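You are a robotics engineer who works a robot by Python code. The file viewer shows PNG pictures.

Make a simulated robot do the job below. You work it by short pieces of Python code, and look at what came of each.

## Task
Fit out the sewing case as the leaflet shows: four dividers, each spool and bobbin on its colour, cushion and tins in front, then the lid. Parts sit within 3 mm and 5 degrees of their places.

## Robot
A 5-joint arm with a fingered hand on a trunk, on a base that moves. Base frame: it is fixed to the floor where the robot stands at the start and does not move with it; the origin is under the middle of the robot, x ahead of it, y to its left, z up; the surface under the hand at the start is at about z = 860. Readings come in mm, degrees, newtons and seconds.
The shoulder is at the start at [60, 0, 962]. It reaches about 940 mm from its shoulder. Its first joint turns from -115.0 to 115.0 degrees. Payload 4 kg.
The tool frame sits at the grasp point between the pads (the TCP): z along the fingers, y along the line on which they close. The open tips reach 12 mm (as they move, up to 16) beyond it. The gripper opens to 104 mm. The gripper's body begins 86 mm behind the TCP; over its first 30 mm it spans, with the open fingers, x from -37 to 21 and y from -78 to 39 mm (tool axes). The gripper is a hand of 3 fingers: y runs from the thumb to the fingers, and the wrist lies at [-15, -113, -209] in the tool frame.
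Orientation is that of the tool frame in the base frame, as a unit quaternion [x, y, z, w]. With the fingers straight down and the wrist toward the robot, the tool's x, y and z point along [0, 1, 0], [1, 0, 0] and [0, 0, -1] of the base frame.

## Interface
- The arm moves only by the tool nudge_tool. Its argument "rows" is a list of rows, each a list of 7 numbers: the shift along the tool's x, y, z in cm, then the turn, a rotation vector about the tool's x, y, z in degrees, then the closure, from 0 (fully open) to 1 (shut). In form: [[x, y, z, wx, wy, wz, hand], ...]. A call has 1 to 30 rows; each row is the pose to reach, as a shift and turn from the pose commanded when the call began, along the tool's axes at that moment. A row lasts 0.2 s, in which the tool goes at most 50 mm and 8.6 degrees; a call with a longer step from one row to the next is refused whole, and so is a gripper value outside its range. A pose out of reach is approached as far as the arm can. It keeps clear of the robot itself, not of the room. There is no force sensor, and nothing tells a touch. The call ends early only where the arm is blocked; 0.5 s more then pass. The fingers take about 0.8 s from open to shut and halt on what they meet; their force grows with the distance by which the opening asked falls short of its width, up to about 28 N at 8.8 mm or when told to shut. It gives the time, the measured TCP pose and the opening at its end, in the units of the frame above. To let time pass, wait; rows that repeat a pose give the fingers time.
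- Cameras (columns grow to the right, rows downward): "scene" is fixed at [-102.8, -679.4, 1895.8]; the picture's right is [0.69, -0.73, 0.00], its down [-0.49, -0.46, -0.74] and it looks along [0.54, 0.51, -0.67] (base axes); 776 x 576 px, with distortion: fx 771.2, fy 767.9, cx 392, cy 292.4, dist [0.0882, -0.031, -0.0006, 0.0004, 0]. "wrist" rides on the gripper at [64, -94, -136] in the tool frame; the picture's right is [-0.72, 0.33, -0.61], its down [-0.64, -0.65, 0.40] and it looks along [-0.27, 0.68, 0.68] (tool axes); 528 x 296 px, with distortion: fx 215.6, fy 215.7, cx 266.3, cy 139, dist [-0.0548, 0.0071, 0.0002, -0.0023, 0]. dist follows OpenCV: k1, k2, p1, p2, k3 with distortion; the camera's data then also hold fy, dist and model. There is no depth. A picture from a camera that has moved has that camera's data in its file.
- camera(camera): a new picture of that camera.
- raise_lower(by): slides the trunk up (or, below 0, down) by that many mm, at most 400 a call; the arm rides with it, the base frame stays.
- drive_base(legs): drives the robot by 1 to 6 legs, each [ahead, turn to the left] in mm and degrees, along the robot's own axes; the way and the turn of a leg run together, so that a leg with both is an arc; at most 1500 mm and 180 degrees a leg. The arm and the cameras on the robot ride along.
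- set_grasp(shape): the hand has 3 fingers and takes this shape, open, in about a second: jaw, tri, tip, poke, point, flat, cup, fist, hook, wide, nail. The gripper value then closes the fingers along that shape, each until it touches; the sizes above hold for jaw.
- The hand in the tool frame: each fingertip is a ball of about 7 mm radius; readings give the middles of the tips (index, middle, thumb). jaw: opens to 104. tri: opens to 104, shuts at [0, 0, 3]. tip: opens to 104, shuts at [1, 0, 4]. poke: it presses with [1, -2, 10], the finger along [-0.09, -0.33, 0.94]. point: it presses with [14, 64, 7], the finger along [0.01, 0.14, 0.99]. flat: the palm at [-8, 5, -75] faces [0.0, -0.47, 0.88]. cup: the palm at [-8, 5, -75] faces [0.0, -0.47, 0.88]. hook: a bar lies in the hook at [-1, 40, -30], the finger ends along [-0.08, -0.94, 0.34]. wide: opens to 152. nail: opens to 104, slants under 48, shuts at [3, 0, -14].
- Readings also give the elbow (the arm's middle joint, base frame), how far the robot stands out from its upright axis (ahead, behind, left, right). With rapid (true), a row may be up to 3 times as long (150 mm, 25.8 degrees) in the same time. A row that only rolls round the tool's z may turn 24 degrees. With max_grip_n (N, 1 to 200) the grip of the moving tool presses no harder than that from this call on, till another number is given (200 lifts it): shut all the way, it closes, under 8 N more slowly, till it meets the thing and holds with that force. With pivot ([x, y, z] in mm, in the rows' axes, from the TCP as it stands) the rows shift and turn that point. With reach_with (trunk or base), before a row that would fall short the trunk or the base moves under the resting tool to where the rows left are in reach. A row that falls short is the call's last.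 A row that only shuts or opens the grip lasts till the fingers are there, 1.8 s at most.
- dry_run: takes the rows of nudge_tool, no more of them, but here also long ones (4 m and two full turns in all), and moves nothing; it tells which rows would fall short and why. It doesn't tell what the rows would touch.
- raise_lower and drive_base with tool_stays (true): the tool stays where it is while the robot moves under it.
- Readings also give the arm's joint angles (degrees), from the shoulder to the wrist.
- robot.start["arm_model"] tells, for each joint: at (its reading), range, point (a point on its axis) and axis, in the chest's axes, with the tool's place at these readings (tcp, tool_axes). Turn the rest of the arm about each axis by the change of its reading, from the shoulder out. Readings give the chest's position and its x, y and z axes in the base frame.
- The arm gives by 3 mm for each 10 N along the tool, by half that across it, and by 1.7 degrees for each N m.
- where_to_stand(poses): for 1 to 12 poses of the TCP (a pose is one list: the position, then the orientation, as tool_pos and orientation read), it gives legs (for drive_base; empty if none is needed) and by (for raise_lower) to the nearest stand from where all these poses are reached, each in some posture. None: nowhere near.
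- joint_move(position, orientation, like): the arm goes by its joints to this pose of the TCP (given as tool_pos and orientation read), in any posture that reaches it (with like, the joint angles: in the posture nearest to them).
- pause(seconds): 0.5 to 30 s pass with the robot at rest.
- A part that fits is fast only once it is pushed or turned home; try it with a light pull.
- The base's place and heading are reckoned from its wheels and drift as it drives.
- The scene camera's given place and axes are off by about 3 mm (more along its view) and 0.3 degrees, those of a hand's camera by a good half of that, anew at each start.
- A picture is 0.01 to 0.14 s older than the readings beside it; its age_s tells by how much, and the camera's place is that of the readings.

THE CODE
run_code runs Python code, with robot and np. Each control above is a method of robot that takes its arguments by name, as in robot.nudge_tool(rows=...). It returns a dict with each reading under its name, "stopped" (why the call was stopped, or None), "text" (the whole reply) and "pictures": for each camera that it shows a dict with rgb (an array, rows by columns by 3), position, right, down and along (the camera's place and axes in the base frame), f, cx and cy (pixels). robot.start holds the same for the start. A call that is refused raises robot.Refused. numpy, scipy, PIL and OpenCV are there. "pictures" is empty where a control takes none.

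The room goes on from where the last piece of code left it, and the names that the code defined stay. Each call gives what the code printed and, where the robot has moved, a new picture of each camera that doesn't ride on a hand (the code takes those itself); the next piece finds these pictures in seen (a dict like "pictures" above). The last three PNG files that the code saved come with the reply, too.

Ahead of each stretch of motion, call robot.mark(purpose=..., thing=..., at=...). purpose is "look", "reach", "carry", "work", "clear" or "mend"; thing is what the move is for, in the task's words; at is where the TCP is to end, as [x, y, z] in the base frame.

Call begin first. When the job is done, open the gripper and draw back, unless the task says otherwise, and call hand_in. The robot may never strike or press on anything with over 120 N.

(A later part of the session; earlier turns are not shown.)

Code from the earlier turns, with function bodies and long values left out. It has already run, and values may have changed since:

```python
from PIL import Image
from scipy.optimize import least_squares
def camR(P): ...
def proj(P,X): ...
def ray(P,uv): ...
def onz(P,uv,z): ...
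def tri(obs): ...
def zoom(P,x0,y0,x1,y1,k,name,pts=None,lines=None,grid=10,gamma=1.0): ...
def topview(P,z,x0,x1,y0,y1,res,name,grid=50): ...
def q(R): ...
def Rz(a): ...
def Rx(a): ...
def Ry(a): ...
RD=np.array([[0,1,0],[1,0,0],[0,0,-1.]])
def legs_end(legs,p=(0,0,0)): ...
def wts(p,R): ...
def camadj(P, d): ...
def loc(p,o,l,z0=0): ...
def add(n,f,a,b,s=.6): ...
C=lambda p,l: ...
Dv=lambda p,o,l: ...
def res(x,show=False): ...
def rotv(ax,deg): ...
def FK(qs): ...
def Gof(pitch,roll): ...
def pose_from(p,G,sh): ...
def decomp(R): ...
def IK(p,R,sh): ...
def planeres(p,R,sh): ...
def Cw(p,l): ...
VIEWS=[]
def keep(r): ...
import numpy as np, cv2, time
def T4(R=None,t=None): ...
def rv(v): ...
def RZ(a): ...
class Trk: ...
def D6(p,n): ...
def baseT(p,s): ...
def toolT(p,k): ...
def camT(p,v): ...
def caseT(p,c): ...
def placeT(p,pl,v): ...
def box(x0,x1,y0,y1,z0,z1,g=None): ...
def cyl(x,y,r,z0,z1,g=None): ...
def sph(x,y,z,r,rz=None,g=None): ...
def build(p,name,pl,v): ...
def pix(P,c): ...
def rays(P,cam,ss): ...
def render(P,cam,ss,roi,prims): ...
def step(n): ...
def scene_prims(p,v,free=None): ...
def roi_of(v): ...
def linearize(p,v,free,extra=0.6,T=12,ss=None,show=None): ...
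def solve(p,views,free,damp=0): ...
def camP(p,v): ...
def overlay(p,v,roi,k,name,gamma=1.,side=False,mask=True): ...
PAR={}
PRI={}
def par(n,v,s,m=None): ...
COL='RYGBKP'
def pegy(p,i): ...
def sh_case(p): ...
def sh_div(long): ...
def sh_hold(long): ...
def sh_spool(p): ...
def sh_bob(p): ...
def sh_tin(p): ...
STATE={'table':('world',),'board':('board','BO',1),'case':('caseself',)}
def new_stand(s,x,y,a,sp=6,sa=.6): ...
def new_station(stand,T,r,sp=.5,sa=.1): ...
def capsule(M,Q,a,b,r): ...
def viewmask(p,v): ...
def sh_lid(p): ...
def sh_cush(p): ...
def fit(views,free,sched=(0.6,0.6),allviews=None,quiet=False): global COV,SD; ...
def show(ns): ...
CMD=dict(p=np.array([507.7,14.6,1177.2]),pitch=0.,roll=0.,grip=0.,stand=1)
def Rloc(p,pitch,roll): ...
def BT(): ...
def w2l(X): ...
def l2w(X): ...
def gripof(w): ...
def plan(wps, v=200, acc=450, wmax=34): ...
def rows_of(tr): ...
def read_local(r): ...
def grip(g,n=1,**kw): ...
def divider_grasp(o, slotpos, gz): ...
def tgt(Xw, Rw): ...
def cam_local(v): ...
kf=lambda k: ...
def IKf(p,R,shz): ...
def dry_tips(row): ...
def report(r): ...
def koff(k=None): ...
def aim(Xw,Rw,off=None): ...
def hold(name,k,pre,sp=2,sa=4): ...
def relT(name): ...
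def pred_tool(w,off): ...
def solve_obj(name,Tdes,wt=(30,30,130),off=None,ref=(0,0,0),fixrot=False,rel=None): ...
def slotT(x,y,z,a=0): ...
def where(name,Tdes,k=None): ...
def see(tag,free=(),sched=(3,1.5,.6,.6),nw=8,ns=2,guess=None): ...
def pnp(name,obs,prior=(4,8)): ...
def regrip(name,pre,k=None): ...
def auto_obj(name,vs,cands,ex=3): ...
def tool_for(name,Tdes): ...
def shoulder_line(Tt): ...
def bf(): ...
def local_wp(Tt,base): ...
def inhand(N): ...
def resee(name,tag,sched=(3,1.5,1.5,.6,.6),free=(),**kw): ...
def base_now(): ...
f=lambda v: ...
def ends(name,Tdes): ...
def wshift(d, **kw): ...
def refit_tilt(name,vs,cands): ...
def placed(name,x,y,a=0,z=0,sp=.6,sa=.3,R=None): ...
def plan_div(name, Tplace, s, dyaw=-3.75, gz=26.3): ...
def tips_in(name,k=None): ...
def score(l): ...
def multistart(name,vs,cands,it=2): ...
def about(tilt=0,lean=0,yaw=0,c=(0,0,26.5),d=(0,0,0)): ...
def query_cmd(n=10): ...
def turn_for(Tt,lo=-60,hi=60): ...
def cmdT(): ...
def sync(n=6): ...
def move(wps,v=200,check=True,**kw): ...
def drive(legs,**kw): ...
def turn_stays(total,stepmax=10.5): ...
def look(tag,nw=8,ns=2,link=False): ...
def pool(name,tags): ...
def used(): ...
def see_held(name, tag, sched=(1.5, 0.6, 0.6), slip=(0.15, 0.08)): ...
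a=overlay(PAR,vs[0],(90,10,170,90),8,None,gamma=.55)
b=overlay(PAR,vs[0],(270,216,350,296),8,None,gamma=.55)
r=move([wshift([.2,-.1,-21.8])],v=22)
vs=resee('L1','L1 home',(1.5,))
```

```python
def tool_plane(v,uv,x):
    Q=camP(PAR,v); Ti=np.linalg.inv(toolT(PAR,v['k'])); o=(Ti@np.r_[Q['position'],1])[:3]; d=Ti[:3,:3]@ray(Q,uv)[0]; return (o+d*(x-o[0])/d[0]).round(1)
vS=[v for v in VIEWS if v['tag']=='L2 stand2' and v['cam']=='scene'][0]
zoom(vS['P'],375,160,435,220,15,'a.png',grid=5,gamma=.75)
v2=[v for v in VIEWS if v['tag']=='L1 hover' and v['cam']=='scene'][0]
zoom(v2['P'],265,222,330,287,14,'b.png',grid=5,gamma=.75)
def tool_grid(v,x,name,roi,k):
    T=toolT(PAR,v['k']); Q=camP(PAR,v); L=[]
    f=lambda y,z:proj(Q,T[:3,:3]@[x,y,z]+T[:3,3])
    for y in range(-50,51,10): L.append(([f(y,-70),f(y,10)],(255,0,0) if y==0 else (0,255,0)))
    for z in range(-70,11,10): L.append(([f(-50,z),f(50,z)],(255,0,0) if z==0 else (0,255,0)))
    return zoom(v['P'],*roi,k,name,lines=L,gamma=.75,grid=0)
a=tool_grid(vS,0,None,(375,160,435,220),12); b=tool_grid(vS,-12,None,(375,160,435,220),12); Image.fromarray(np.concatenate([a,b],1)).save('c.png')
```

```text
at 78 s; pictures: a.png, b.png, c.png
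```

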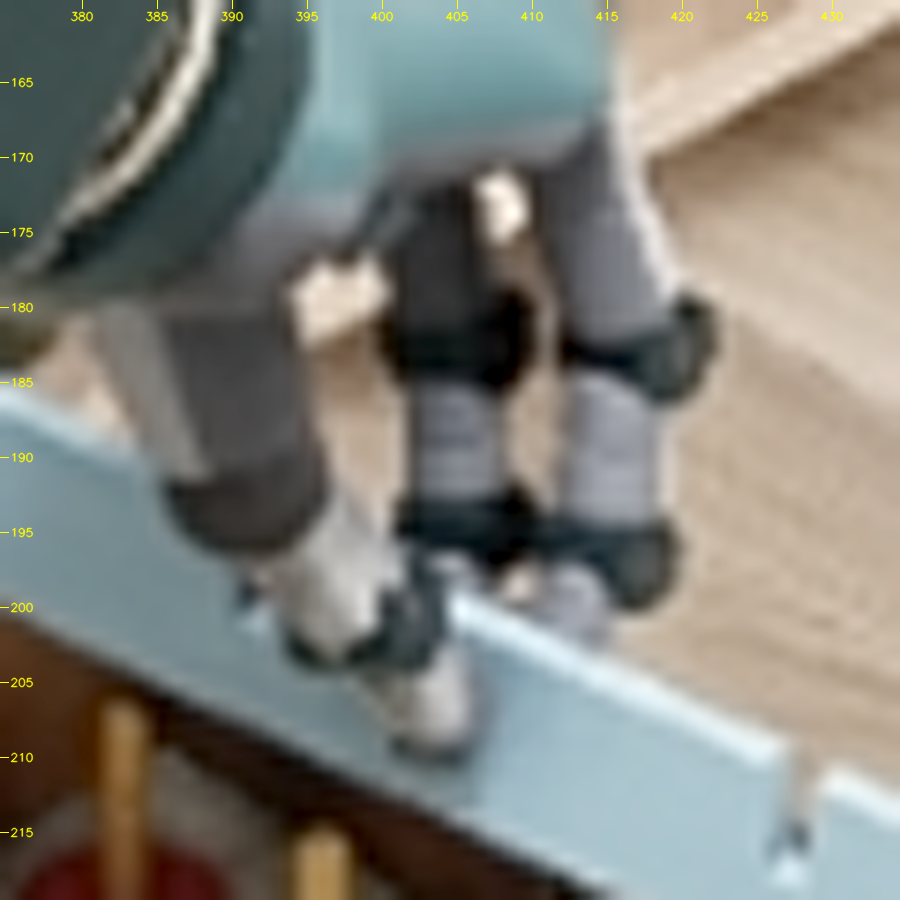

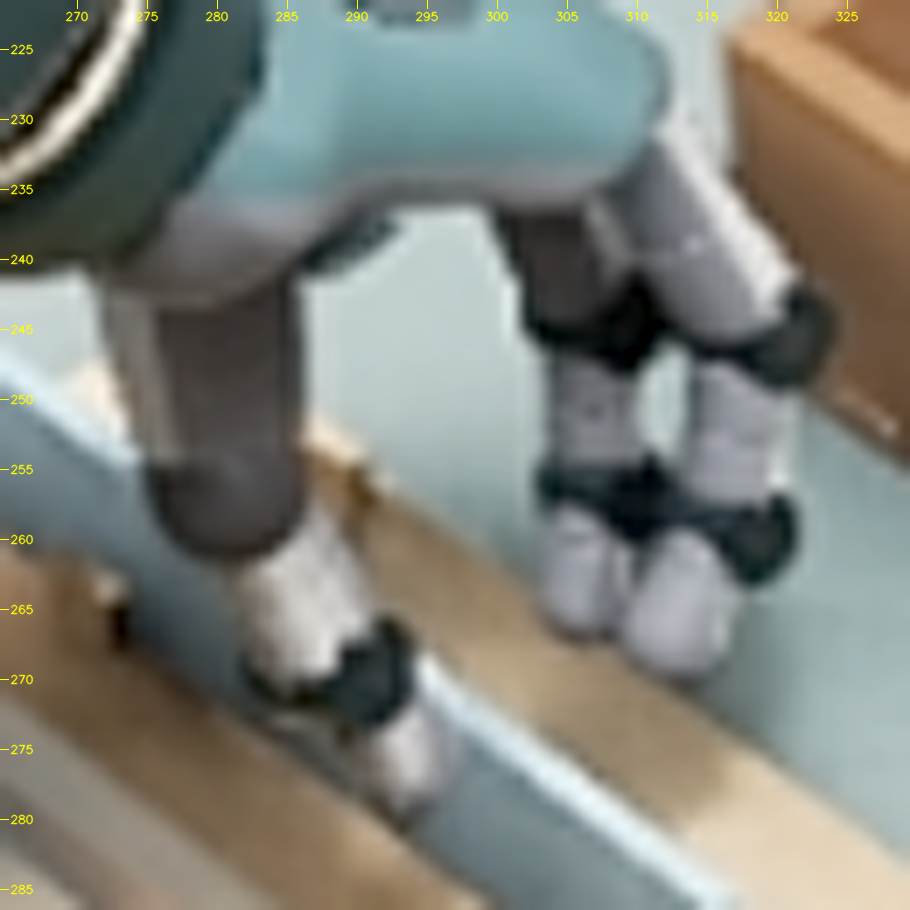

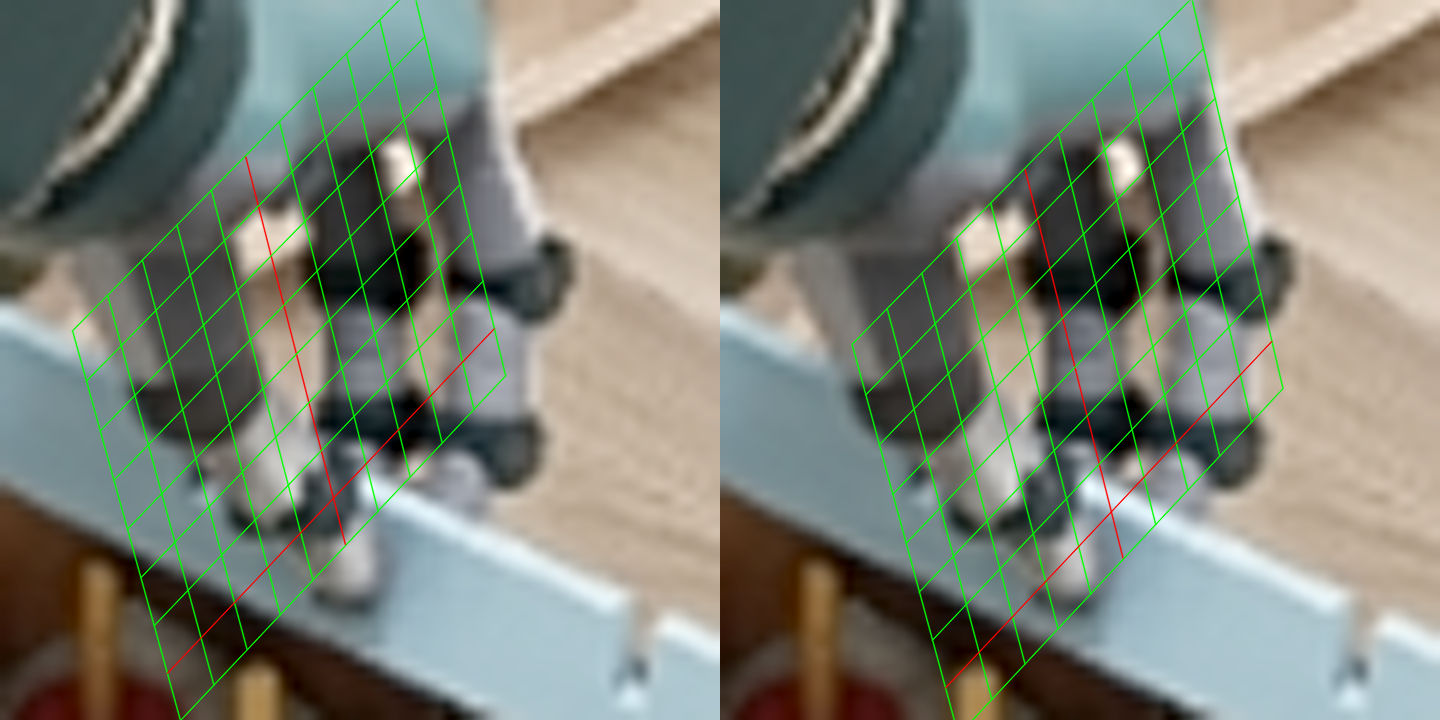

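```python
print(v2['r']['fingertips'])
for n,uv,x in [('thumb tip',(293.3,276),0),('thumb dip',(288.3,269.3),0),('thumb pip',(281,256),0),('mid tip',(312.8,266.8),-11),('mid dip',(316.3,259.3),-12.5),('mid pip',(318,245.5),-15),('idx tip',(306.3,264),6),('idx dip',(307.5,256.3),7.5),('idx pip',(307,244),10)]:
    print(n,tool_plane(v2,uv,x))
v3=[v for v in VIEWS if v['tag']=='L1 rim' and v['cam']=='scene'][0]; print(v3['r']['fingertips'])
a=tool_grid(v2,0,None,(265,222,330,287),11); b=tool_grid(v3,0,None,(352,185,417,250),11); Image.fromarray(np.concatenate([a,b],1)).save('c.png')
zoom(v3['P'],352,185,417,250,14,'b.png',grid=5,gamma=.75)
```

```text
[[5.9, 19.8, 4.6], [-10.8, 19.5, 4.0], [-0.6, -20.4, 2.7]]
thumb tip [  0.  -22.1   3.9]
thumb dip [  0.  -29.5 -16.5]
thumb pip [  0.  -37.9 -52.2]
mid tip [-11.   20.6   4.4]
mid dip [-12.5  32.1  -7. ]
mid pip [-15.   42.  -34.4]
idx tip [ 6.  19.7  2.9]
idx dip [  7.5  28.2 -10. ]
idx pip [ 10.   36.  -33.6]
[[5.9, 8.1, 4.1], [-10.7, 7.4, 4.4], [0.4, -7.4, 3.0]]
at 78 s; pictures: c.png, b.png
```

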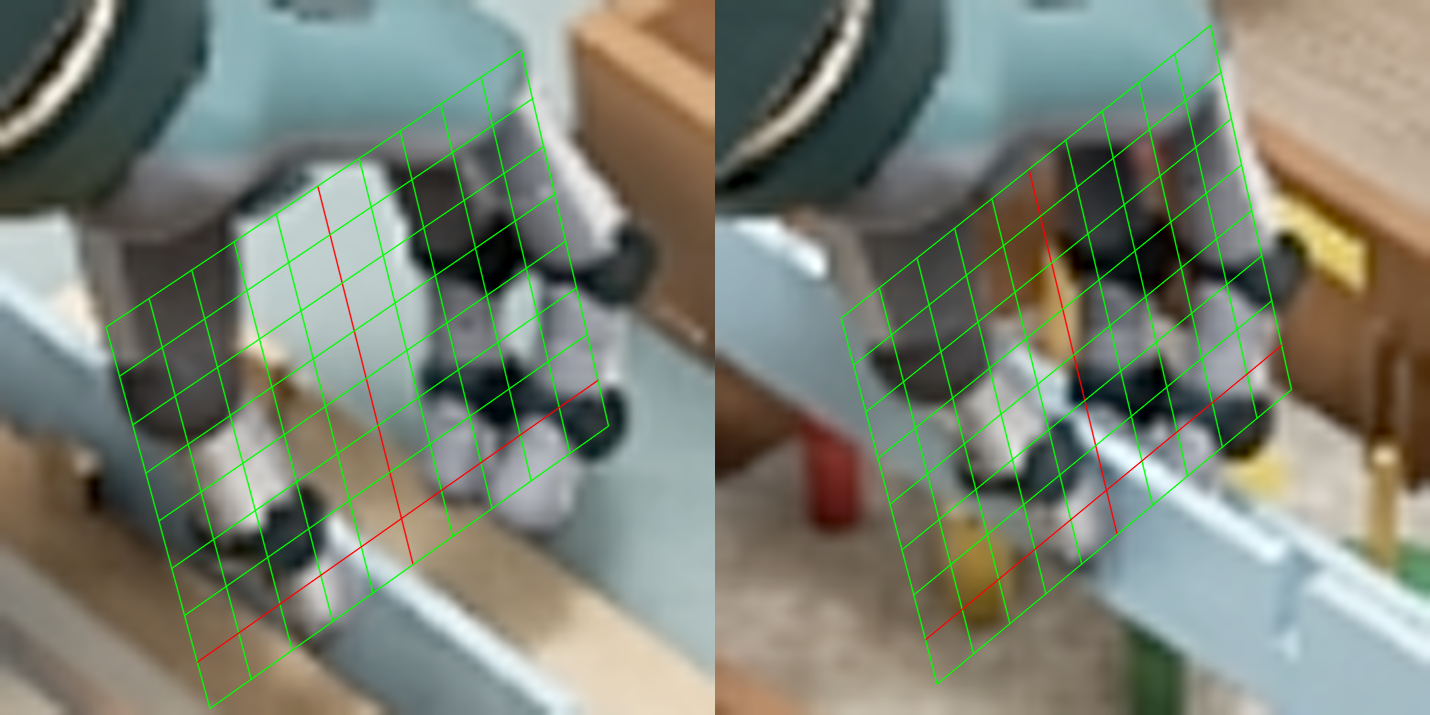

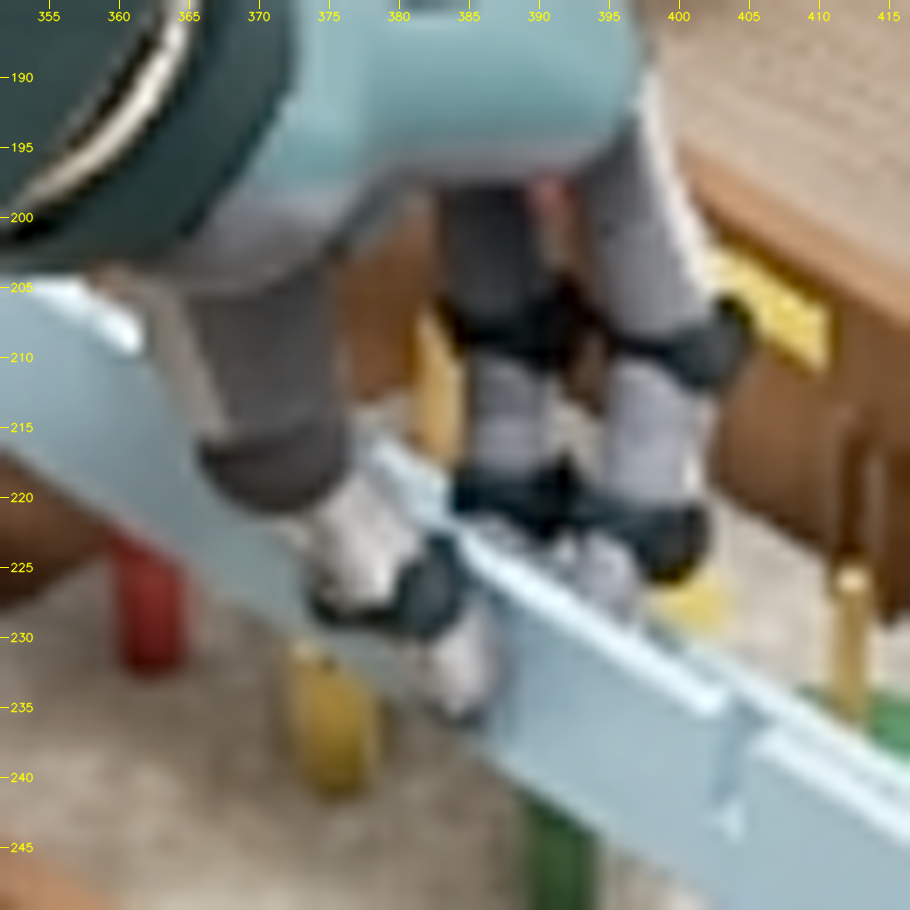

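```python
robot.mark(purpose='clear',thing='long divider',at=l2w(CMD['p']+[0,0,60]).round().tolist())
r=grip(gripof(13)); pf=placed('L1',-PAR['sx'],0)
ca_=PAR['ca']; hd_=-93.3
# stand for the short dividers: shoulder on the line of the grip
def grasp_T(name,s,gz,dyaw,phi=0,gx=.3): return placeT(PAR,STATE[name],{})@T4(RZ(-dyaw)@RD@Ry(phi),[gx,s,gz])
TgS=grasp_T('S1',3,29,-3.0); w_,d_=shoulder_line(TgS); sx=-28; shy=w_[1]+(sx-w_[0])*d_[1]/d_[0]
goal=np.r_[np.array([sx,shy])-60*np.array([np.cos(np.radians(hd_)),np.sin(np.radians(hd_))]),hd_]; b0=base_now()
f=lambda v:(legs_end([[v[0],0],[0,v[1]],[v[2],0]],b0)-goal); v=least_squares(f,[-60,-50,440]).x.round(1).tolist(); legs=[[v[0],0],[0,v[1]],[v[2],0]]; print(goal,legs,legs_end(legs[:1],b0))
Th=TgS.copy(); Th[2,3]=965; w,e=local_wp(Th,goal); print(w,e,'world now',l2w(w['p']))
robot.mark(purpose='reach',thing='short divider',at=TgS[:3,3].round().tolist())
def arc_wps(p0_,p1_,n=4,**last):
    a0,a1=[np.arctan2(p[1],p[0]-60) for p in(p0_,p1_)]; r0,r1=[np.hypot(p[1],p[0]-60) for p in(p0_,p1_)]; out=[]
    for t in np.linspace(0,1,n+1)[1:-1]:
        a=a0+(a1-a0)*t; rr=r0+(r1-r0)*t; out.append(dict(p=np.array([60+rr*np.cos(a),rr*np.sin(a),p0_[2]+(p1_[2]-p0_[2])*t]),blend=200,**{k:CMD[k]+(vv-CMD[k])*t for k,vv in last.items()}))
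    return out+[dict(p=np.array(p1_),**last)]
up=np.r_[CMD['p'][:2],965]
r=move([dict(p=CMD['p']+[0,0,18],v=50),dict(p=up,blend=25)]+arc_wps(up,w['p'],3,pitch=w['pitch'],roll=w['roll']),v=235)
r=drive(legs)
vs=see('S stand',bf(),(3,3,3,1.5,1.5,1.5,.6,.6)); show(sorted(bf())); tips_in('S1')
overlay(PAR,vs[0],(0,0,400,296),3,'a.png',gamma=.8)
```

```text
t 79.3  read-cmd [-0.3  0.5 -1.3] [-0.15  0.31 -0.18] fk-cmd [-0.9  0.8 -2.3] w 12.1 chz 1068.6 qc [-34.43  47.47  78.95  10.55 -15.07] dq [-0.07  0.23 -0.05 -0.05  0.17]
[[5.7, 11.8, 2.5], [-11.6, 13.4, 4.2], [-0.2, -14.8, 3.2]]
[-24.54615838 -61.49048844 -93.3       ] [[-46.1, 0], [0, -49.7], [409.9, 0]] [ -0.94584684 347.74865807 -43.64193762]
{'p': array([ 12.60015175, 616.65575543, 965.        ]), 'pitch': np.float64(-6.3611093629270335e-15), 'roll': np.float64(8.43814366474708e-16)} -1.4210854715202004e-14 world now [467.11811966 753.49014201 965.        ]
t 83.8  read-cmd [ 1.2 -0.2 -0.8] [-0.18  0.17 -0.22] fk-cmd [ 0.8  0.9 -1.4] w 12.7 chz 1068.6 qc [-93.01  28.4   97.03  17.57   0.  ] dq [ 0.11  0.3  -0.23  0.03  0.2 ]
stand 6 odometry [-23.01 -60.39 -92.62] asked [-24.84 -61.45 -93.34]
sync: shift [-0.14  0.04 -1.22] off-plane [ 0.16 -0.12  0.28] err 0.46
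t 89.4  read-cmd [ 0.6  0.9 -0.8] [0.09 0.11 0.04] fk-cmd [0.9 0.7 0.5] w 12.7 chz 1070.4 qc [-92.9   28.71  97.04  17.41   0.21] dq [ 0.    0.09 -0.24  0.19 -0.01]
tiles 266 med shift 0.41 koff [ 0.83  0.76  0.23 -0.13 -0.19 -0.02] reading [ 0.81  0.79  0.48  0.04 -0.   -0.01]
B6a -93.18(0.10), B6x -26.30(0.70), B6y -62.57(1.27)
tcp in S1 [-0.6  2.5 95.8] tips [[13.2, 10.2, 91.4], [13.4, -8.5, 91.5], [-15.3, 1.5, 92.7]]
at 89 s; pictures: scene, a.png
```

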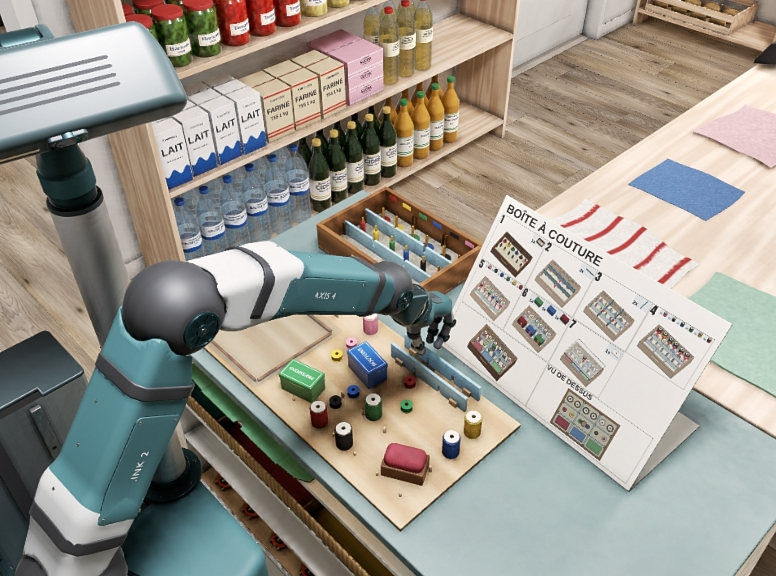

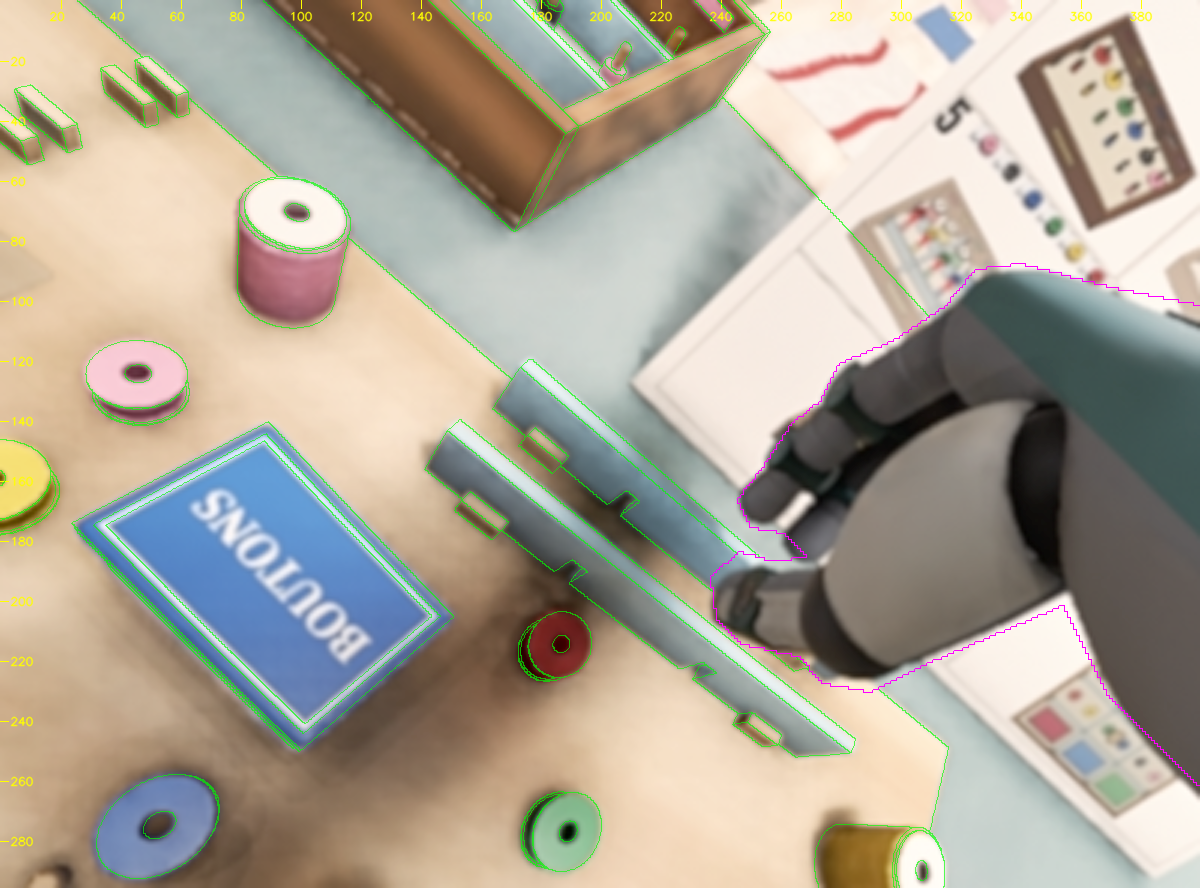

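```python
near={'S1x','S1y','S1a','S2x','S2y','S2a','Ls','rs','rstop','rsh','hs','rb','rbh','rbc','tbf','hb','tl','tw','tl2','tw2','ht','tlip','tin','TBx','TBy','TBa','hos'}|{o+c+a for o in('sp','bo') for c in COL for a in 'xy'}|{'pL1_%d'%i for i in range(6)}
vs[0]['mask']=[[(208,128),(300,60),(400,0),(400,296),(380,296)]]; vs[1]['wt']=0.0
k=vs[0]['k']; fit(vs[:1],kf(k)|bf()|near,(.6,.6)); show(sorted(near)); tips_in('S1')
Xp=loc(PAR,'S1',(0.2,3,29),PAR['zb']); off=koff()[:3]*[1,1,0]+[0,0,-.7]
r=move([dict(p=w2l(Xp)-off+[0,0,22],blend=10),dict(p=w2l(Xp)-off,v=70)],v=130)
r=grip(1.0,max_grip_n=14)
k=new_station(CMD['stand'],cmdT(),r)
for i in range(3): PAR['k%d_%d'%(k,i)]=off[i]
hold('S1',k,'gS1a_')
robot.mark(purpose='carry',thing='short divider',at=slotT(0,-PAR['sy'],29)[:3,3].round().tolist())
r=move([dict(p=CMD['p']+[0,0,14],v=50),dict(p=CMD['p']+[0,0,88])],v=140); print(r['fingertips'])
vs=resee('S1','S1 lifted',(3,1.5)); multistart('S1',vs,[about(0,l,y) for l in(0,5) for y in(-2.5,0,2.5)]); inhand(relT('S1'))
overlay(PAR,vs[0],(60,0,360,296),3,'a.png',gamma=.8); overlay(PAR,vs[1],(370,270,500,400),7,'b.png',gamma=.8)
```

```text
ex 0.6 1.3s ['261/0.40'] tw-0.63 tl-0.53 k30_2-0.32 rbc-0.32 TBy-0.23
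ex 0.6 1.0s ['262/0.27'] tl2-0.10 tin-0.09 rbh+0.05 tw2-0.06 k30_2-0.08
Ls 179.41(0.25), S1a -3.29(0.03), S1x 589.86(0.05), S1y -112.42(0.11), S2a -3.29(0.05), S2x 623.78(0.06), S2y -114.35(0.14), TBa -12.00(0.06), TBx 534.30(0.07), TBy -20.72(0.09), boBx 483.34(0.09), boBy -36.05(0.10), boGx 521.67(0.10), boGy -124.97(0.10), boKx 446.62(0.16), boKy -30.44(0.18), boPx 562.14(0.10), boPy 47.94(0.11), boRx 565.96(0.16), boRy -92.63(0.14), boYx 523.24(0.12), boYy 45.87(0.13), hb 11.71(0.16), hos 65.30(0.12), hs 43.68(0.10), ht 42.19(0.28), pL1_0 0.26(0.53), pL1_1 0.06(0.59), pL1_2 0.42(0.46), pL1_3 0.05(0.25), pL1_4 0.02(0.30), pL1_5 -0.06(0.27), rb 10.41(0.04), rbc 9.40(0.13), rbh 2.93(0.05), rs 13.51(0.05), rsh 3.15(0.08), rstop 12.29(0.10), spBx 502.43(0.17), spBy -237.52(0.15), spGx 472.80(0.13), spGy -95.39(0.16), spKx 398.40(0.20), spKy -101.58(0.22), spPx 613.60(0.06), spPy 48.80(0.08), spRx 401.48(0.25), spRy -39.30(0.28), spYx 556.62(0.12), spYy -238.20(0.13), tbf 0.74(0.32), tin 1.05(0.09), tl 61.00(0.12), tl2 33.61(0.08), tlip 8.51(1.06), tw 34.65(0.07), tw2 20.59(0.07)
tcp in S1 [-0.4  2.1 95.4] tips [[13.4, 9.9, 91.0], [13.6, -8.8, 91.1], [-15.2, 1.2, 92.3]]
t 90.8  read-cmd [1.9 1.  1.6] [ 0.24 -0.23  0.17] fk-cmd [1.1 0.8 2. ] w 12.3 chz 1070.5 qc [-93.1   34.96  99.18   8.87   0.  ] dq [ 0.1  -0.16  0.02 -0.17 -0.4 ]
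t 91.8  read-cmd [ 0.7 -0.1  0.8] [0.17 0.01 0.02] fk-cmd [0.9 0.9 2.2] w 1.3 chz 1070.4 qc [-93.1   34.94  99.18   8.88   0.  ] dq [ 0.1  -0.14 -0.08  0.02 -0.1 ]
[[5.2, 6.6, 4.2], [-11.3, 6.9, 4.4], [-0.4, -8.3, 3.8]]
t 93.5  read-cmd [2.1 0.4 0.6] [0.17 0.01 0.01] fk-cmd [ 1.  -0.6  1. ] w 0.8 chz 1070.4 qc [-93.1   26.99  95.82  20.19   0.  ] dq [ 0.1  -0.19  0.18 -0.09 -0.1 ]
[[5.2, 6.6, 4.2], [-12.9, 7.5, 3.5], [-0.4, -8.3, 3.8]]
tiles 186 med shift 0.57 koff [ 0.84 -0.8   0.45  0.08 -0.2  -0.07] reading [ 1.45 -0.29  0.85  0.13 -0.05 -0.03]
in-hand change [-0.4   1.27  0.18  0.35  1.85  1.29]
scores [np.float64(2.86), np.float64(2.48), np.float64(2.48), np.float64(3.11), np.float64(2.5), np.float64(2.53)]
in-hand change [-0.38  1.34  0.25  0.65  1.72  1.49] koff [ 0.8  -0.72  0.28  0.01 -0.19 -0.07] score 2.78
normal [-0.03   0.999  0.03 ] yaw -1.7 lean 1.7 tilt -0.7 tcp in obj [-0.2  2.  28.7]
at 94 s; pictures: scene, a.png, b.png
```

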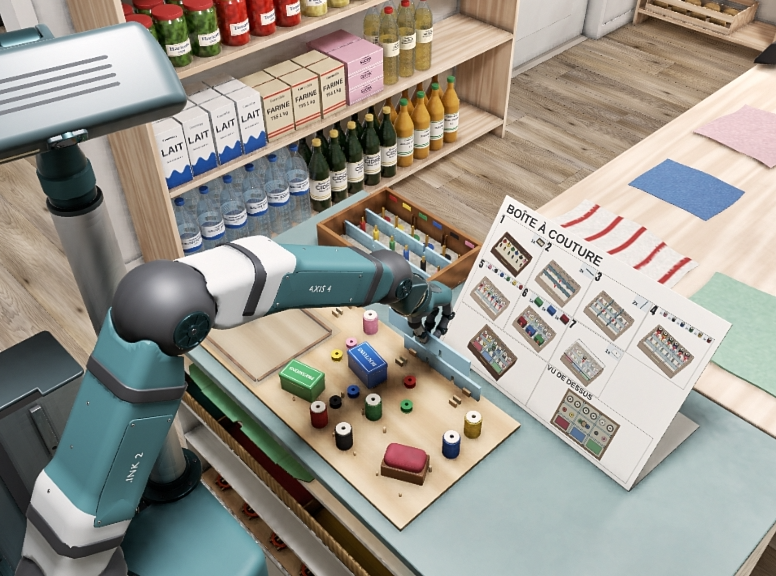

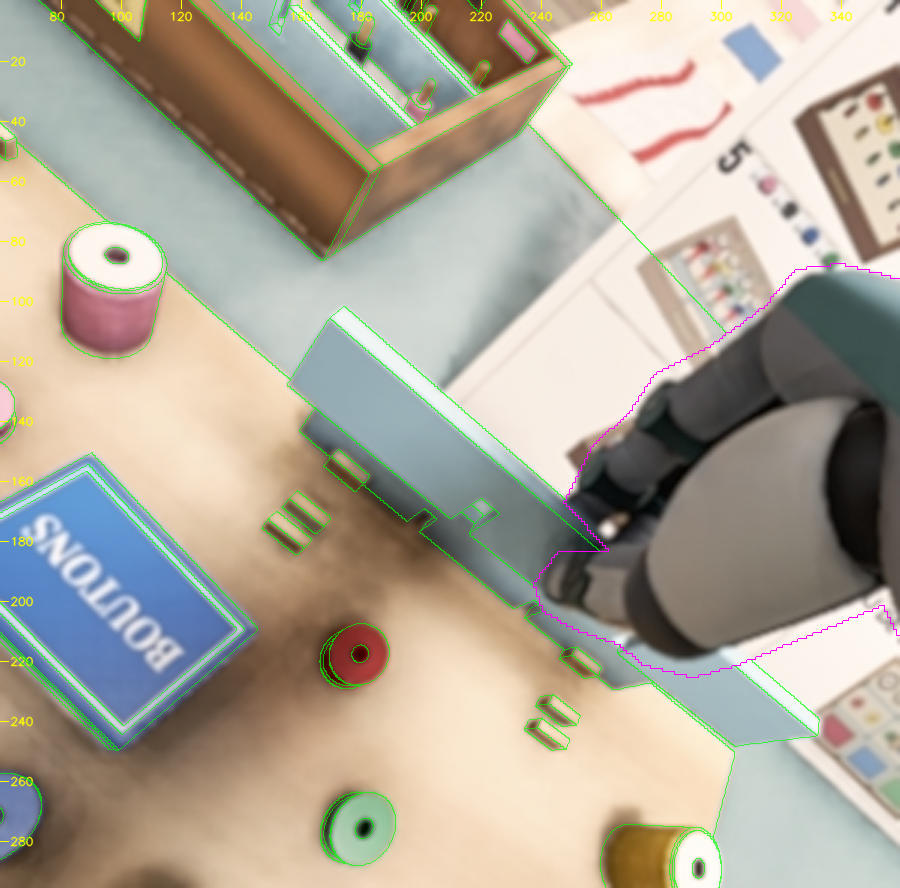

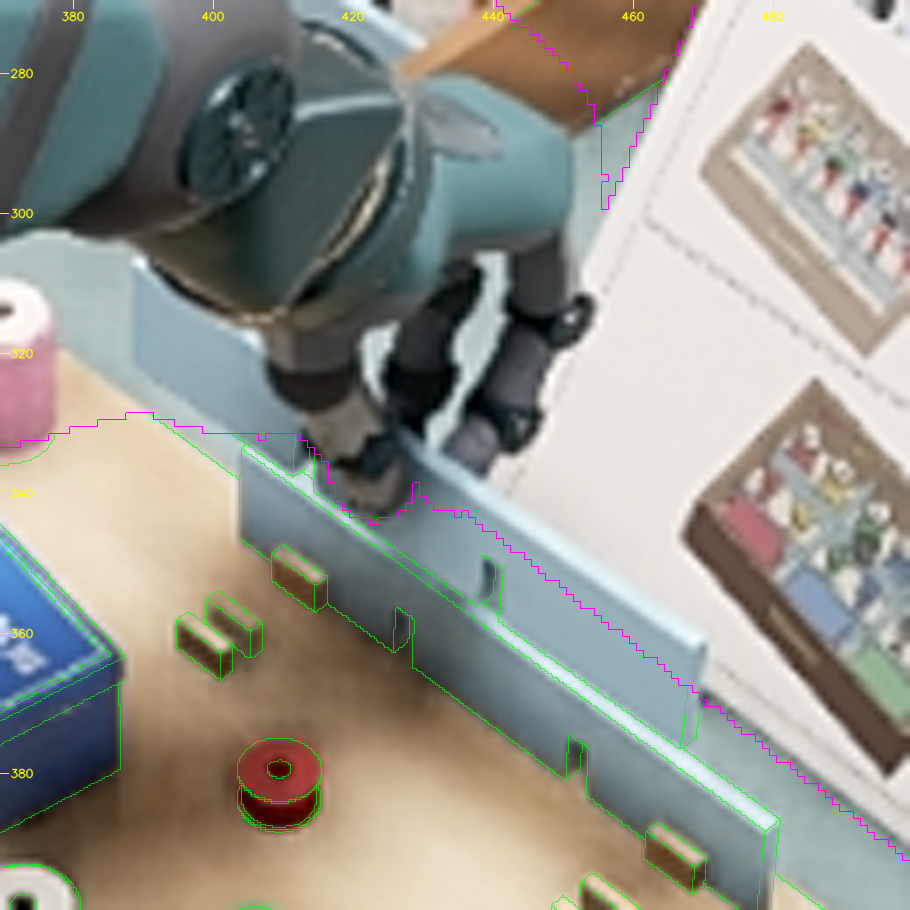

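```python
def stand_on_line(Tt,hd,axis,val):
    w_,d_=shoulder_line(Tt); t=(val-w_[axis])/d_[axis]; sh=w_[:2]+t*d_
    return np.r_[sh-60*np.array([np.cos(np.radians(hd)),np.sin(np.radians(hd))]),hd]
def sweep(legs,b0,n=12):
    out=[];b=np.array(b0,float)
    for a,t in legs:
        for s in np.linspace(0,1,n)[1:]: out.append(legs_end([[a*s,t*s]],b))
        b=out[-1]
    return np.array(out)
def clearance(path):
    # distance of the base's centre from the counter's foot
    L=(path[:,:2]-[365.6,419])@RZ(-3.15)[:2,:2]; dx=np.maximum(np.maximum(-L[:,0],L[:,0]-570),0); dy=np.maximum(L[:,1],0); return np.hypot(dx,dy)
TS=lambda z,sg=-1:slotT(0,sg*PAR['sy'],z,-90)
Tt=tool_for('S1',TS(0)); goal=stand_on_line(Tt,-183.3,1,772); b0=base_now()
mk=lambda v:[[v[0],0],[-520,v[1]],[v[2],0]]
v=least_squares(lambda v:legs_end(mk(v),b0)-goal,[-500,-90,-500]).x.round(1).tolist(); legs=mk(v); path=sweep(legs,b0); print(goal,legs,clearance(path).min())
hand=np.array([(T4(RZ(b[2]),[b[0],b[1],0])@np.r_[CMD['p'],1])[:2] for b in path]); print(hand[::4].round().tolist())
r=drive(legs); print(r['fingertips'])
vs=resee('S1','S1 stand',(3,3,3,3,1.5,1.5,1.5,.6,.6),bf()); show(sorted(bf())); ends('S1',TS(0)); inhand(relT('S1'))
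overlay(PAR,vs[0],(0,0,400,296),3,'a.png',gamma=.8)
```

```text
[ 887.50124127  768.54615838 -183.3       ] [[-551.5, 0], [-520, -90.2], [-535.3, 0]] 364.724826921777
[[592.0, -58.0], [603.0, 142.0], [614.0, 342.0], [600.0, 362.0], [500.0, 235.0], [347.0, 183.0], [451.0, 175.0], [646.0, 164.0], [840.0, 152.0]]
stand 7 odometry [873.43 765.77 175.92] asked [ 887.54  767.93 -183.35]
sync: shift [ 0.92 -0.04  1.04] off-plane [-0.11  0.06 -0.03] err 0.47
t 103.5  read-cmd [ 0.4  0.7 -1. ] [ 0.02  0.05 -0.01] fk-cmd [-0.   0.1 -0.4] w 0.8 chz 1069.3 qc [-92.96  26.77  95.82  20.31  -0.1 ] dq [-0.04  0.03  0.08 -0.21  0.  ]
[[5.3, 5.2, 4.8], [-9.8, 5.3, 4.7], [-0.4, -8.3, 3.8]]
tiles 306 med shift 0.94 koff [ 0.32  0.   -1.8   0.    0.06 -0.06] reading [ 0.39 -0.01 -0.68  0.06 -0.01 -0.03]
in-hand change [-1.73  2.14  2.81  2.85 -0.41  1.78]
B7a 174.96(0.10), B7x 881.97(1.28), B7y 763.47(0.74)
S1 rel. to goal: pos [-37.03   2.44  90.41] rot [3.55 1.16 1.29]
  bottom ends [-39.     2.24  95.98] [-35.06   2.63  84.83]  top ends [-38.28   0.14  95.91] [-34.35   0.53  84.76]
normal [0.    1.    0.022] yaw 0.0 lean 1.2 tilt -3.6 tcp in obj [ 1.7  1.1 25.9]
at 103 s; pictures: scene, a.png
```

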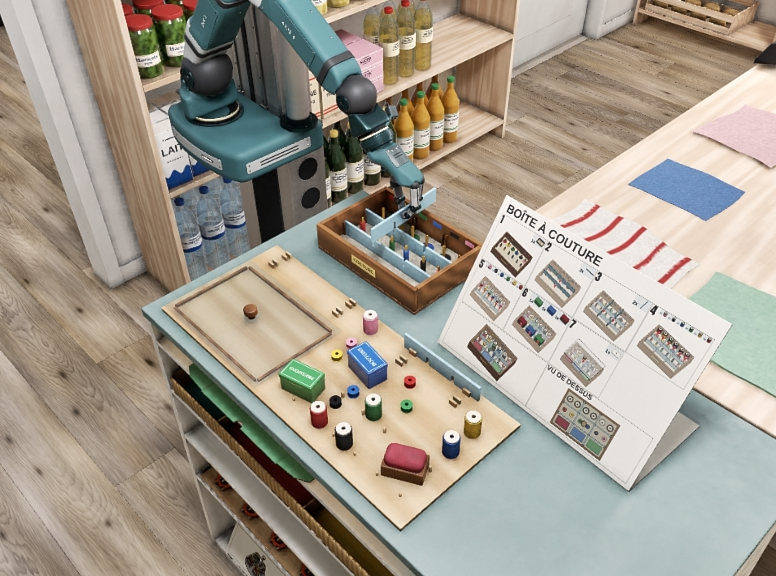

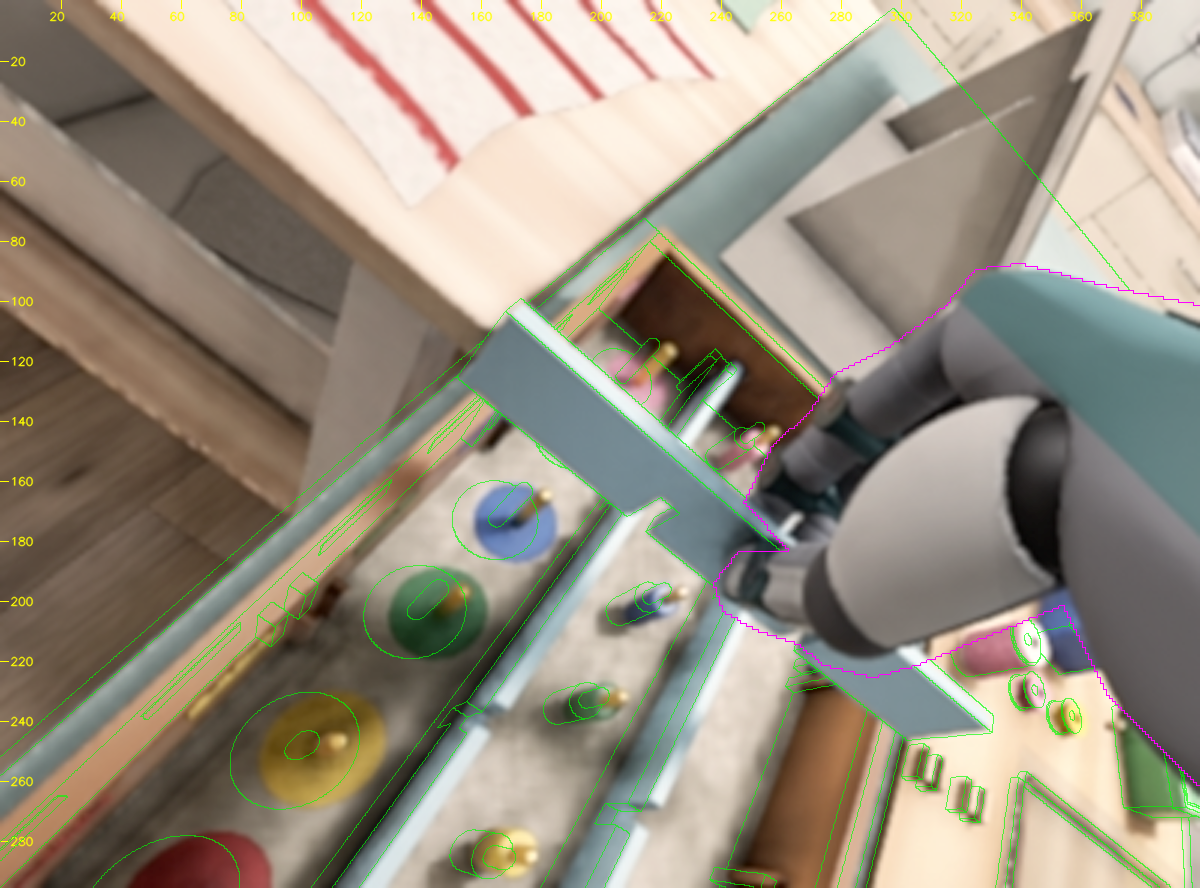

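```python
def relocate(v,obs):
    ns=sorted(bf())
    def f(x):
        pp=dict(PAR); pp.update(zip(ns,x)); Q=camP(pp,v)
        return np.r_[np.concatenate([proj(Q,np.array(X))-uv for X,uv in obs]),[(x[i]-PRI[n][0])/PRI[n][1] for i,n in enumerate(ns)]]
    o=least_squares(f,[PAR[n] for n in ns]); PAR.update(zip(ns,o.x)); print(ns,o.x.round(2),o.fun.round(1))
disc=lambda i:(slotT(PAR['px'],pegy(PAR,i),0))[:3,3]
k=vs[0]['k']
for n in kf(k): PAR[n]=PRI[n][0]
relocate(vs[0],[(disc(3),(171.3,174)),(disc(2),(145.3,204.3)),(disc(1),(107,249)),([PAR['spPx'],PAR['spPy'],PAR['zb']+PAR['hs']],(343,213)),([PAR['boYx'],PAR['boYy'],PAR['zb']+PAR['hb']],(357,238))])
pre=STATE['S1'][1]; gf={pre+str(i) for i in range(6)}
for n in gf: PAR[n]=0; PRI[n]=(0,2)
vs[1]['roi']=(300,150,500,330)
fit(vs,kf(k)|bf()|gf,(3,1.5,1.5,1.5,.6,.6)); show(sorted(bf()|gf)); ends('S1',TS(0)); inhand(relT('S1'))
overlay(PAR,vs[0],(0,0,400,296),3,'a.png',gamma=.8); overlay(PAR,vs[1],(345,150,475,280),7,'b.png',gamma=.8)
```

```text
['B7a', 'B7x', 'B7y'] [175.07 886.73 766.61] [-0.7 -0.2 -0.2 -0.5  0.1 -0.2  0.7  0.4  1.   0.5 -1.1  1.7  0.1]
ex 3 0.8s ['59/1.79', '4/1.51'] gS11_1+1.24 gS11_5+1.13 gS11_3+1.81 k33_4-0.13 k33_2+0.56
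ex 1.5 0.7s ['174/1.15', '8/0.39'] k33_4-0.18 k33_2-0.67 gS11_3+0.65 gS11_0-0.53 gS11_5+0.42
ex 1.5 0.7s ['176/0.85', '8/0.15'] k33_2-0.32 gS11_2+0.20 gS11_0-0.09 k33_3-0.03 gS11_4-0.10
ex 1.5 0.7s ['175/0.79', '8/0.15'] k33_2-0.22 k33_4+0.04 gS11_2+0.10 gS11_0-0.06 gS11_1+0.04
ex 0.6 1.2s ['309/0.44', '17/0.31'] k33_3-0.13 gS11_5-0.16 gS11_3-0.16 gS11_2-0.15 gS11_0+0.07
ex 0.6 1.4s ['307/0.42', '18/0.24'] k33_4+0.02 k33_3-0.03 gS11_3-0.05 gS11_5-0.04 k33_2+0.04
B7a 175.30(0.10), B7x 885.67(1.27), B7y 766.68(0.72), gS11_0 -0.58(0.10), gS11_1 1.56(0.10), gS11_2 0.71(0.14), gS11_3 2.28(0.10), gS11_4 0.31(0.13), gS11_5 1.37(0.07)
S1 rel. to goal: pos [-39.3    8.95  88.82] rot [2.66 2.08 1.23]
  bottom ends [-41.15   8.84  93.02] [-37.44   9.07  84.62]  top ends [-39.89   7.27  92.97] [-36.19   7.51  84.56]
normal [-0.006  0.999  0.035] yaw -0.4 lean 2.0 tilt -3.0 tcp in obj [ 0.2  1.5 28. ]
at 103 s; pictures: a.png, b.png
```

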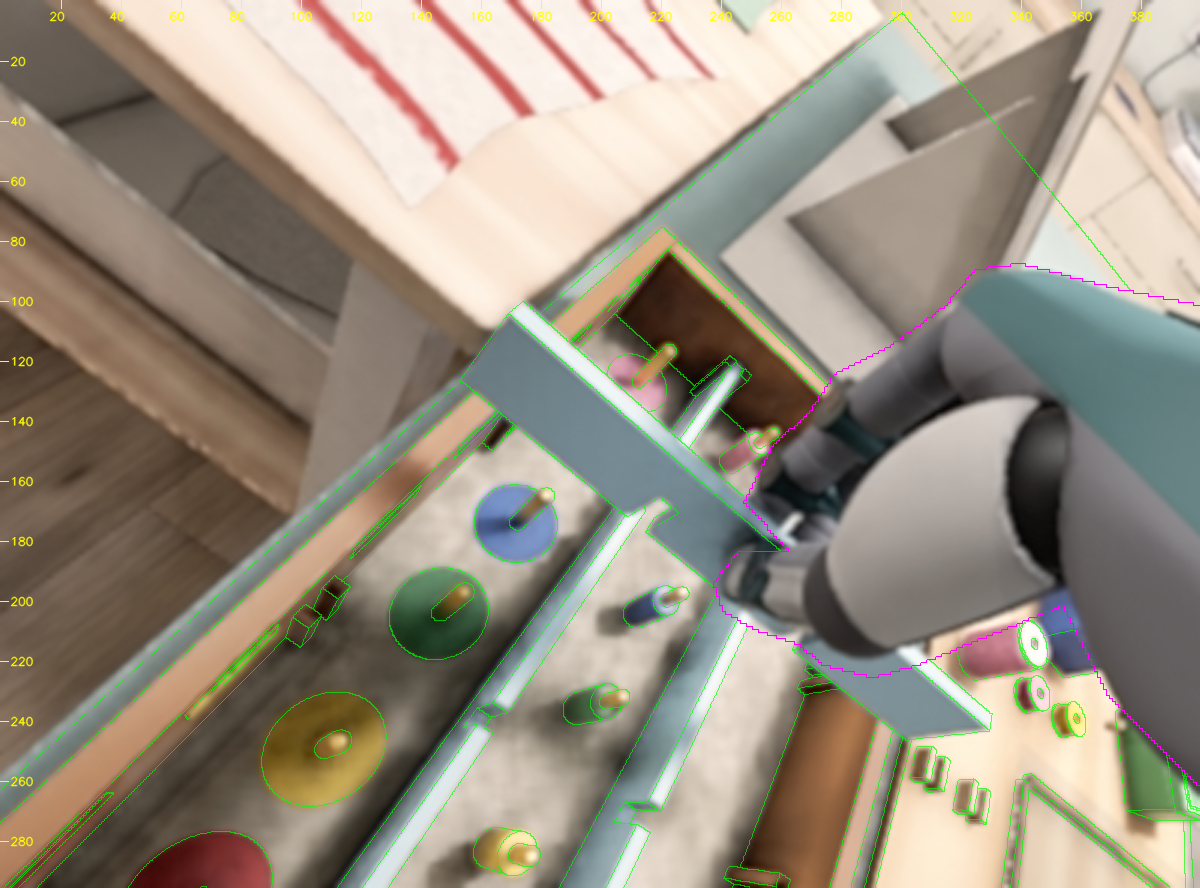

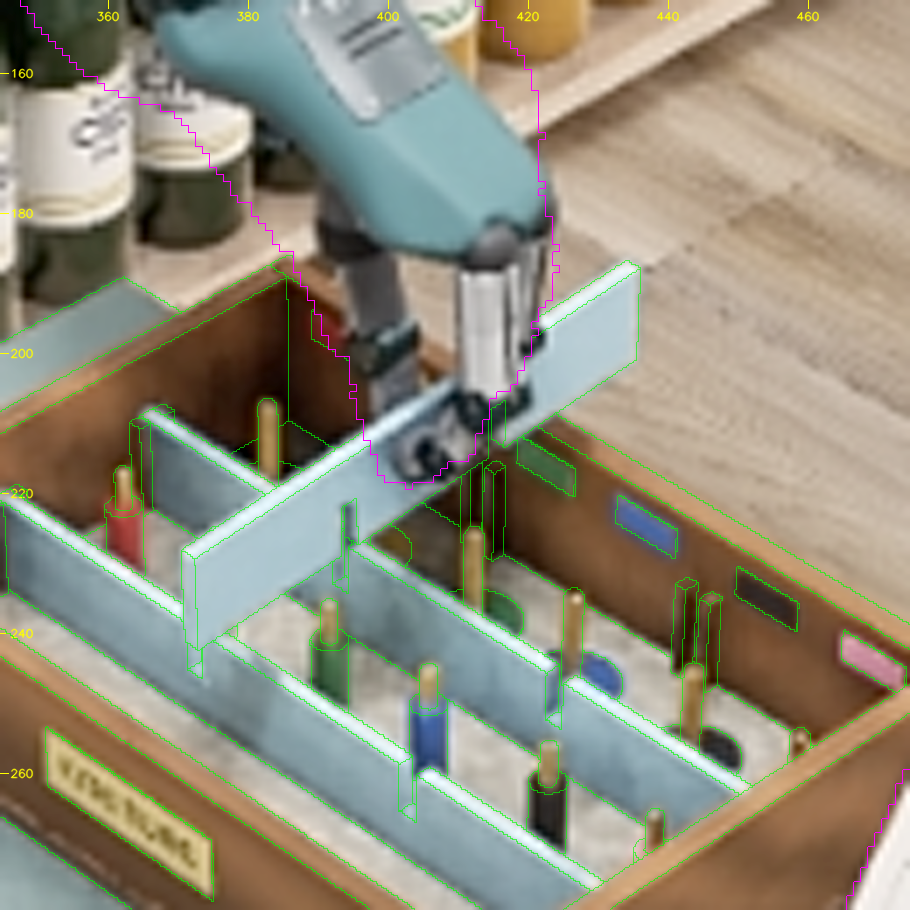

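```python
def ahead_for(Tt):
    b=base_now(); u=np.array([np.cos(np.radians(b[2])),np.sin(np.radians(b[2]))])
    return round(float(least_squares(lambda a:[planeres(Tt[:3,3],Tt[:3,:3],b[:2]+(60+a[0])*u)],[0.]).x[0]),1)
fit(vs,kf(k)|bf()|gf,(.6,.6),quiet=True); ends('S1',TS(0))
Tt=tool_for('S1',TS(0)); a=ahead_for(Tt); print(a,decomp(Tt[:3,:3]),koff()); print(solve_obj('S1',TS(60),wt=(15,30,200)))
```

```text
S1 rel. to goal: pos [-39.3    8.95  88.83] rot [2.67 2.11 1.23]
  bottom ends [-41.14   8.83  93.05] [-37.45   9.07  84.62]  top ends [-39.87   7.26  92.99] [-36.18   7.5   84.56]
-51.2 (np.float64(-96.6840350783282), np.float64(2.069108800316997), np.float64(-4.747443151396214)) [ 0.29794587 -0.02605031 -1.21494486 -0.18613269 -0.2298321  -0.05991963]
({'p': array([ 20.76228287, 655.7437762 , 958.14321489]), 'pitch': np.float64(2.1604133514117496), 'roll': np.float64(0.4137229704616974)}, array([3.03, 0.03, 0.01]))
at 103 s; pictures: none, as the robot has not moved
```

```python
r=drive([[a,0]])
w,e=solve_obj('S1',TS(63),wt=(15,30,200)); print(w,e)
r=move([dict(p=w['p']+[0,0,14],pitch=w['pitch'],roll=w['roll'],blend=10),w],v=120); print(r['fingertips'])
vs=resee('S1','S1 rim',(3,3,1.5,1.5,.6,.6),bf()); show(sorted(bf())); ends('S1',TS(0)); inhand(relT('S1')); print(ahead_for(tool_for('S1',TS(0))))
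overlay(PAR,vs[0],(0,0,400,296),3,'a.png',gamma=.8)
```

```text
stand 8 odometry [936.4  763.5  175.25] asked [936.61 762.49 175.31]
sync: shift [-0.04  0.59 -0.07] off-plane [-0.09  0.06 -0.04] err 0.49
t 104.8  read-cmd [ 0.7 -0.1  0.8] [ 0.04  0.05 -0.08] fk-cmd [ 0.  -0.5 -0.5] w 0.8 chz 1069.1 qc [-92.97  26.85  95.65  20.41  -0.1 ] dq [-0.03 -0.05  0.25 -0.31  0.  ]
{'p': array([ 69.41448858, 656.75781241, 961.09628401]), 'pitch': np.float64(2.2577424881068233), 'roll': np.float64(-4.743750585688662)} [-0.23  0.   -0.  ]
t 106.2  read-cmd [ 2.1 -1.5 -1.4] [ 0.17  0.04 -0.1 ] fk-cmd [ 0.1 -2.2 -0.3] w 0.8 chz 1069.1 qc [-88.13  33.73  89.71  17.31  -4.74] dq [ 0.03 -0.33  0.69 -0.51 -0.06]
[[5.3, 5.2, 4.8], [-9.8, 5.3, 4.7], [-0.4, -8.3, 3.8]]
tiles 311 med shift 0.39 koff [ 0.9  -1.76 -0.81 -0.03 -0.26 -0.03] reading [ 0.91 -1.77 -0.17  0.17 -0.09 -0.02]
in-hand change [-0.03 -0.25  0.08  0.12  0.11  0.04]
B8a 175.21(0.10), B8x 937.63(1.31), B8y 762.61(0.74)
S1 rel. to goal: pos [-9.500e-01  3.000e-02  6.348e+01] rot [-0.15 -0.04  0.03]
  bottom ends [-9.900e-01  3.000e-02  6.324e+01] [-9.000e-01  3.000e-02  6.372e+01]  top ends [-1.02  0.12 63.24] [-0.92  0.12 63.72]
normal [-0.006  0.999  0.037] yaw -0.3 lean 2.1 tilt -3.1 tcp in obj [ 0.2  1.8 27.9]
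-1.3
at 106 s; pictures: scene, a.png
```

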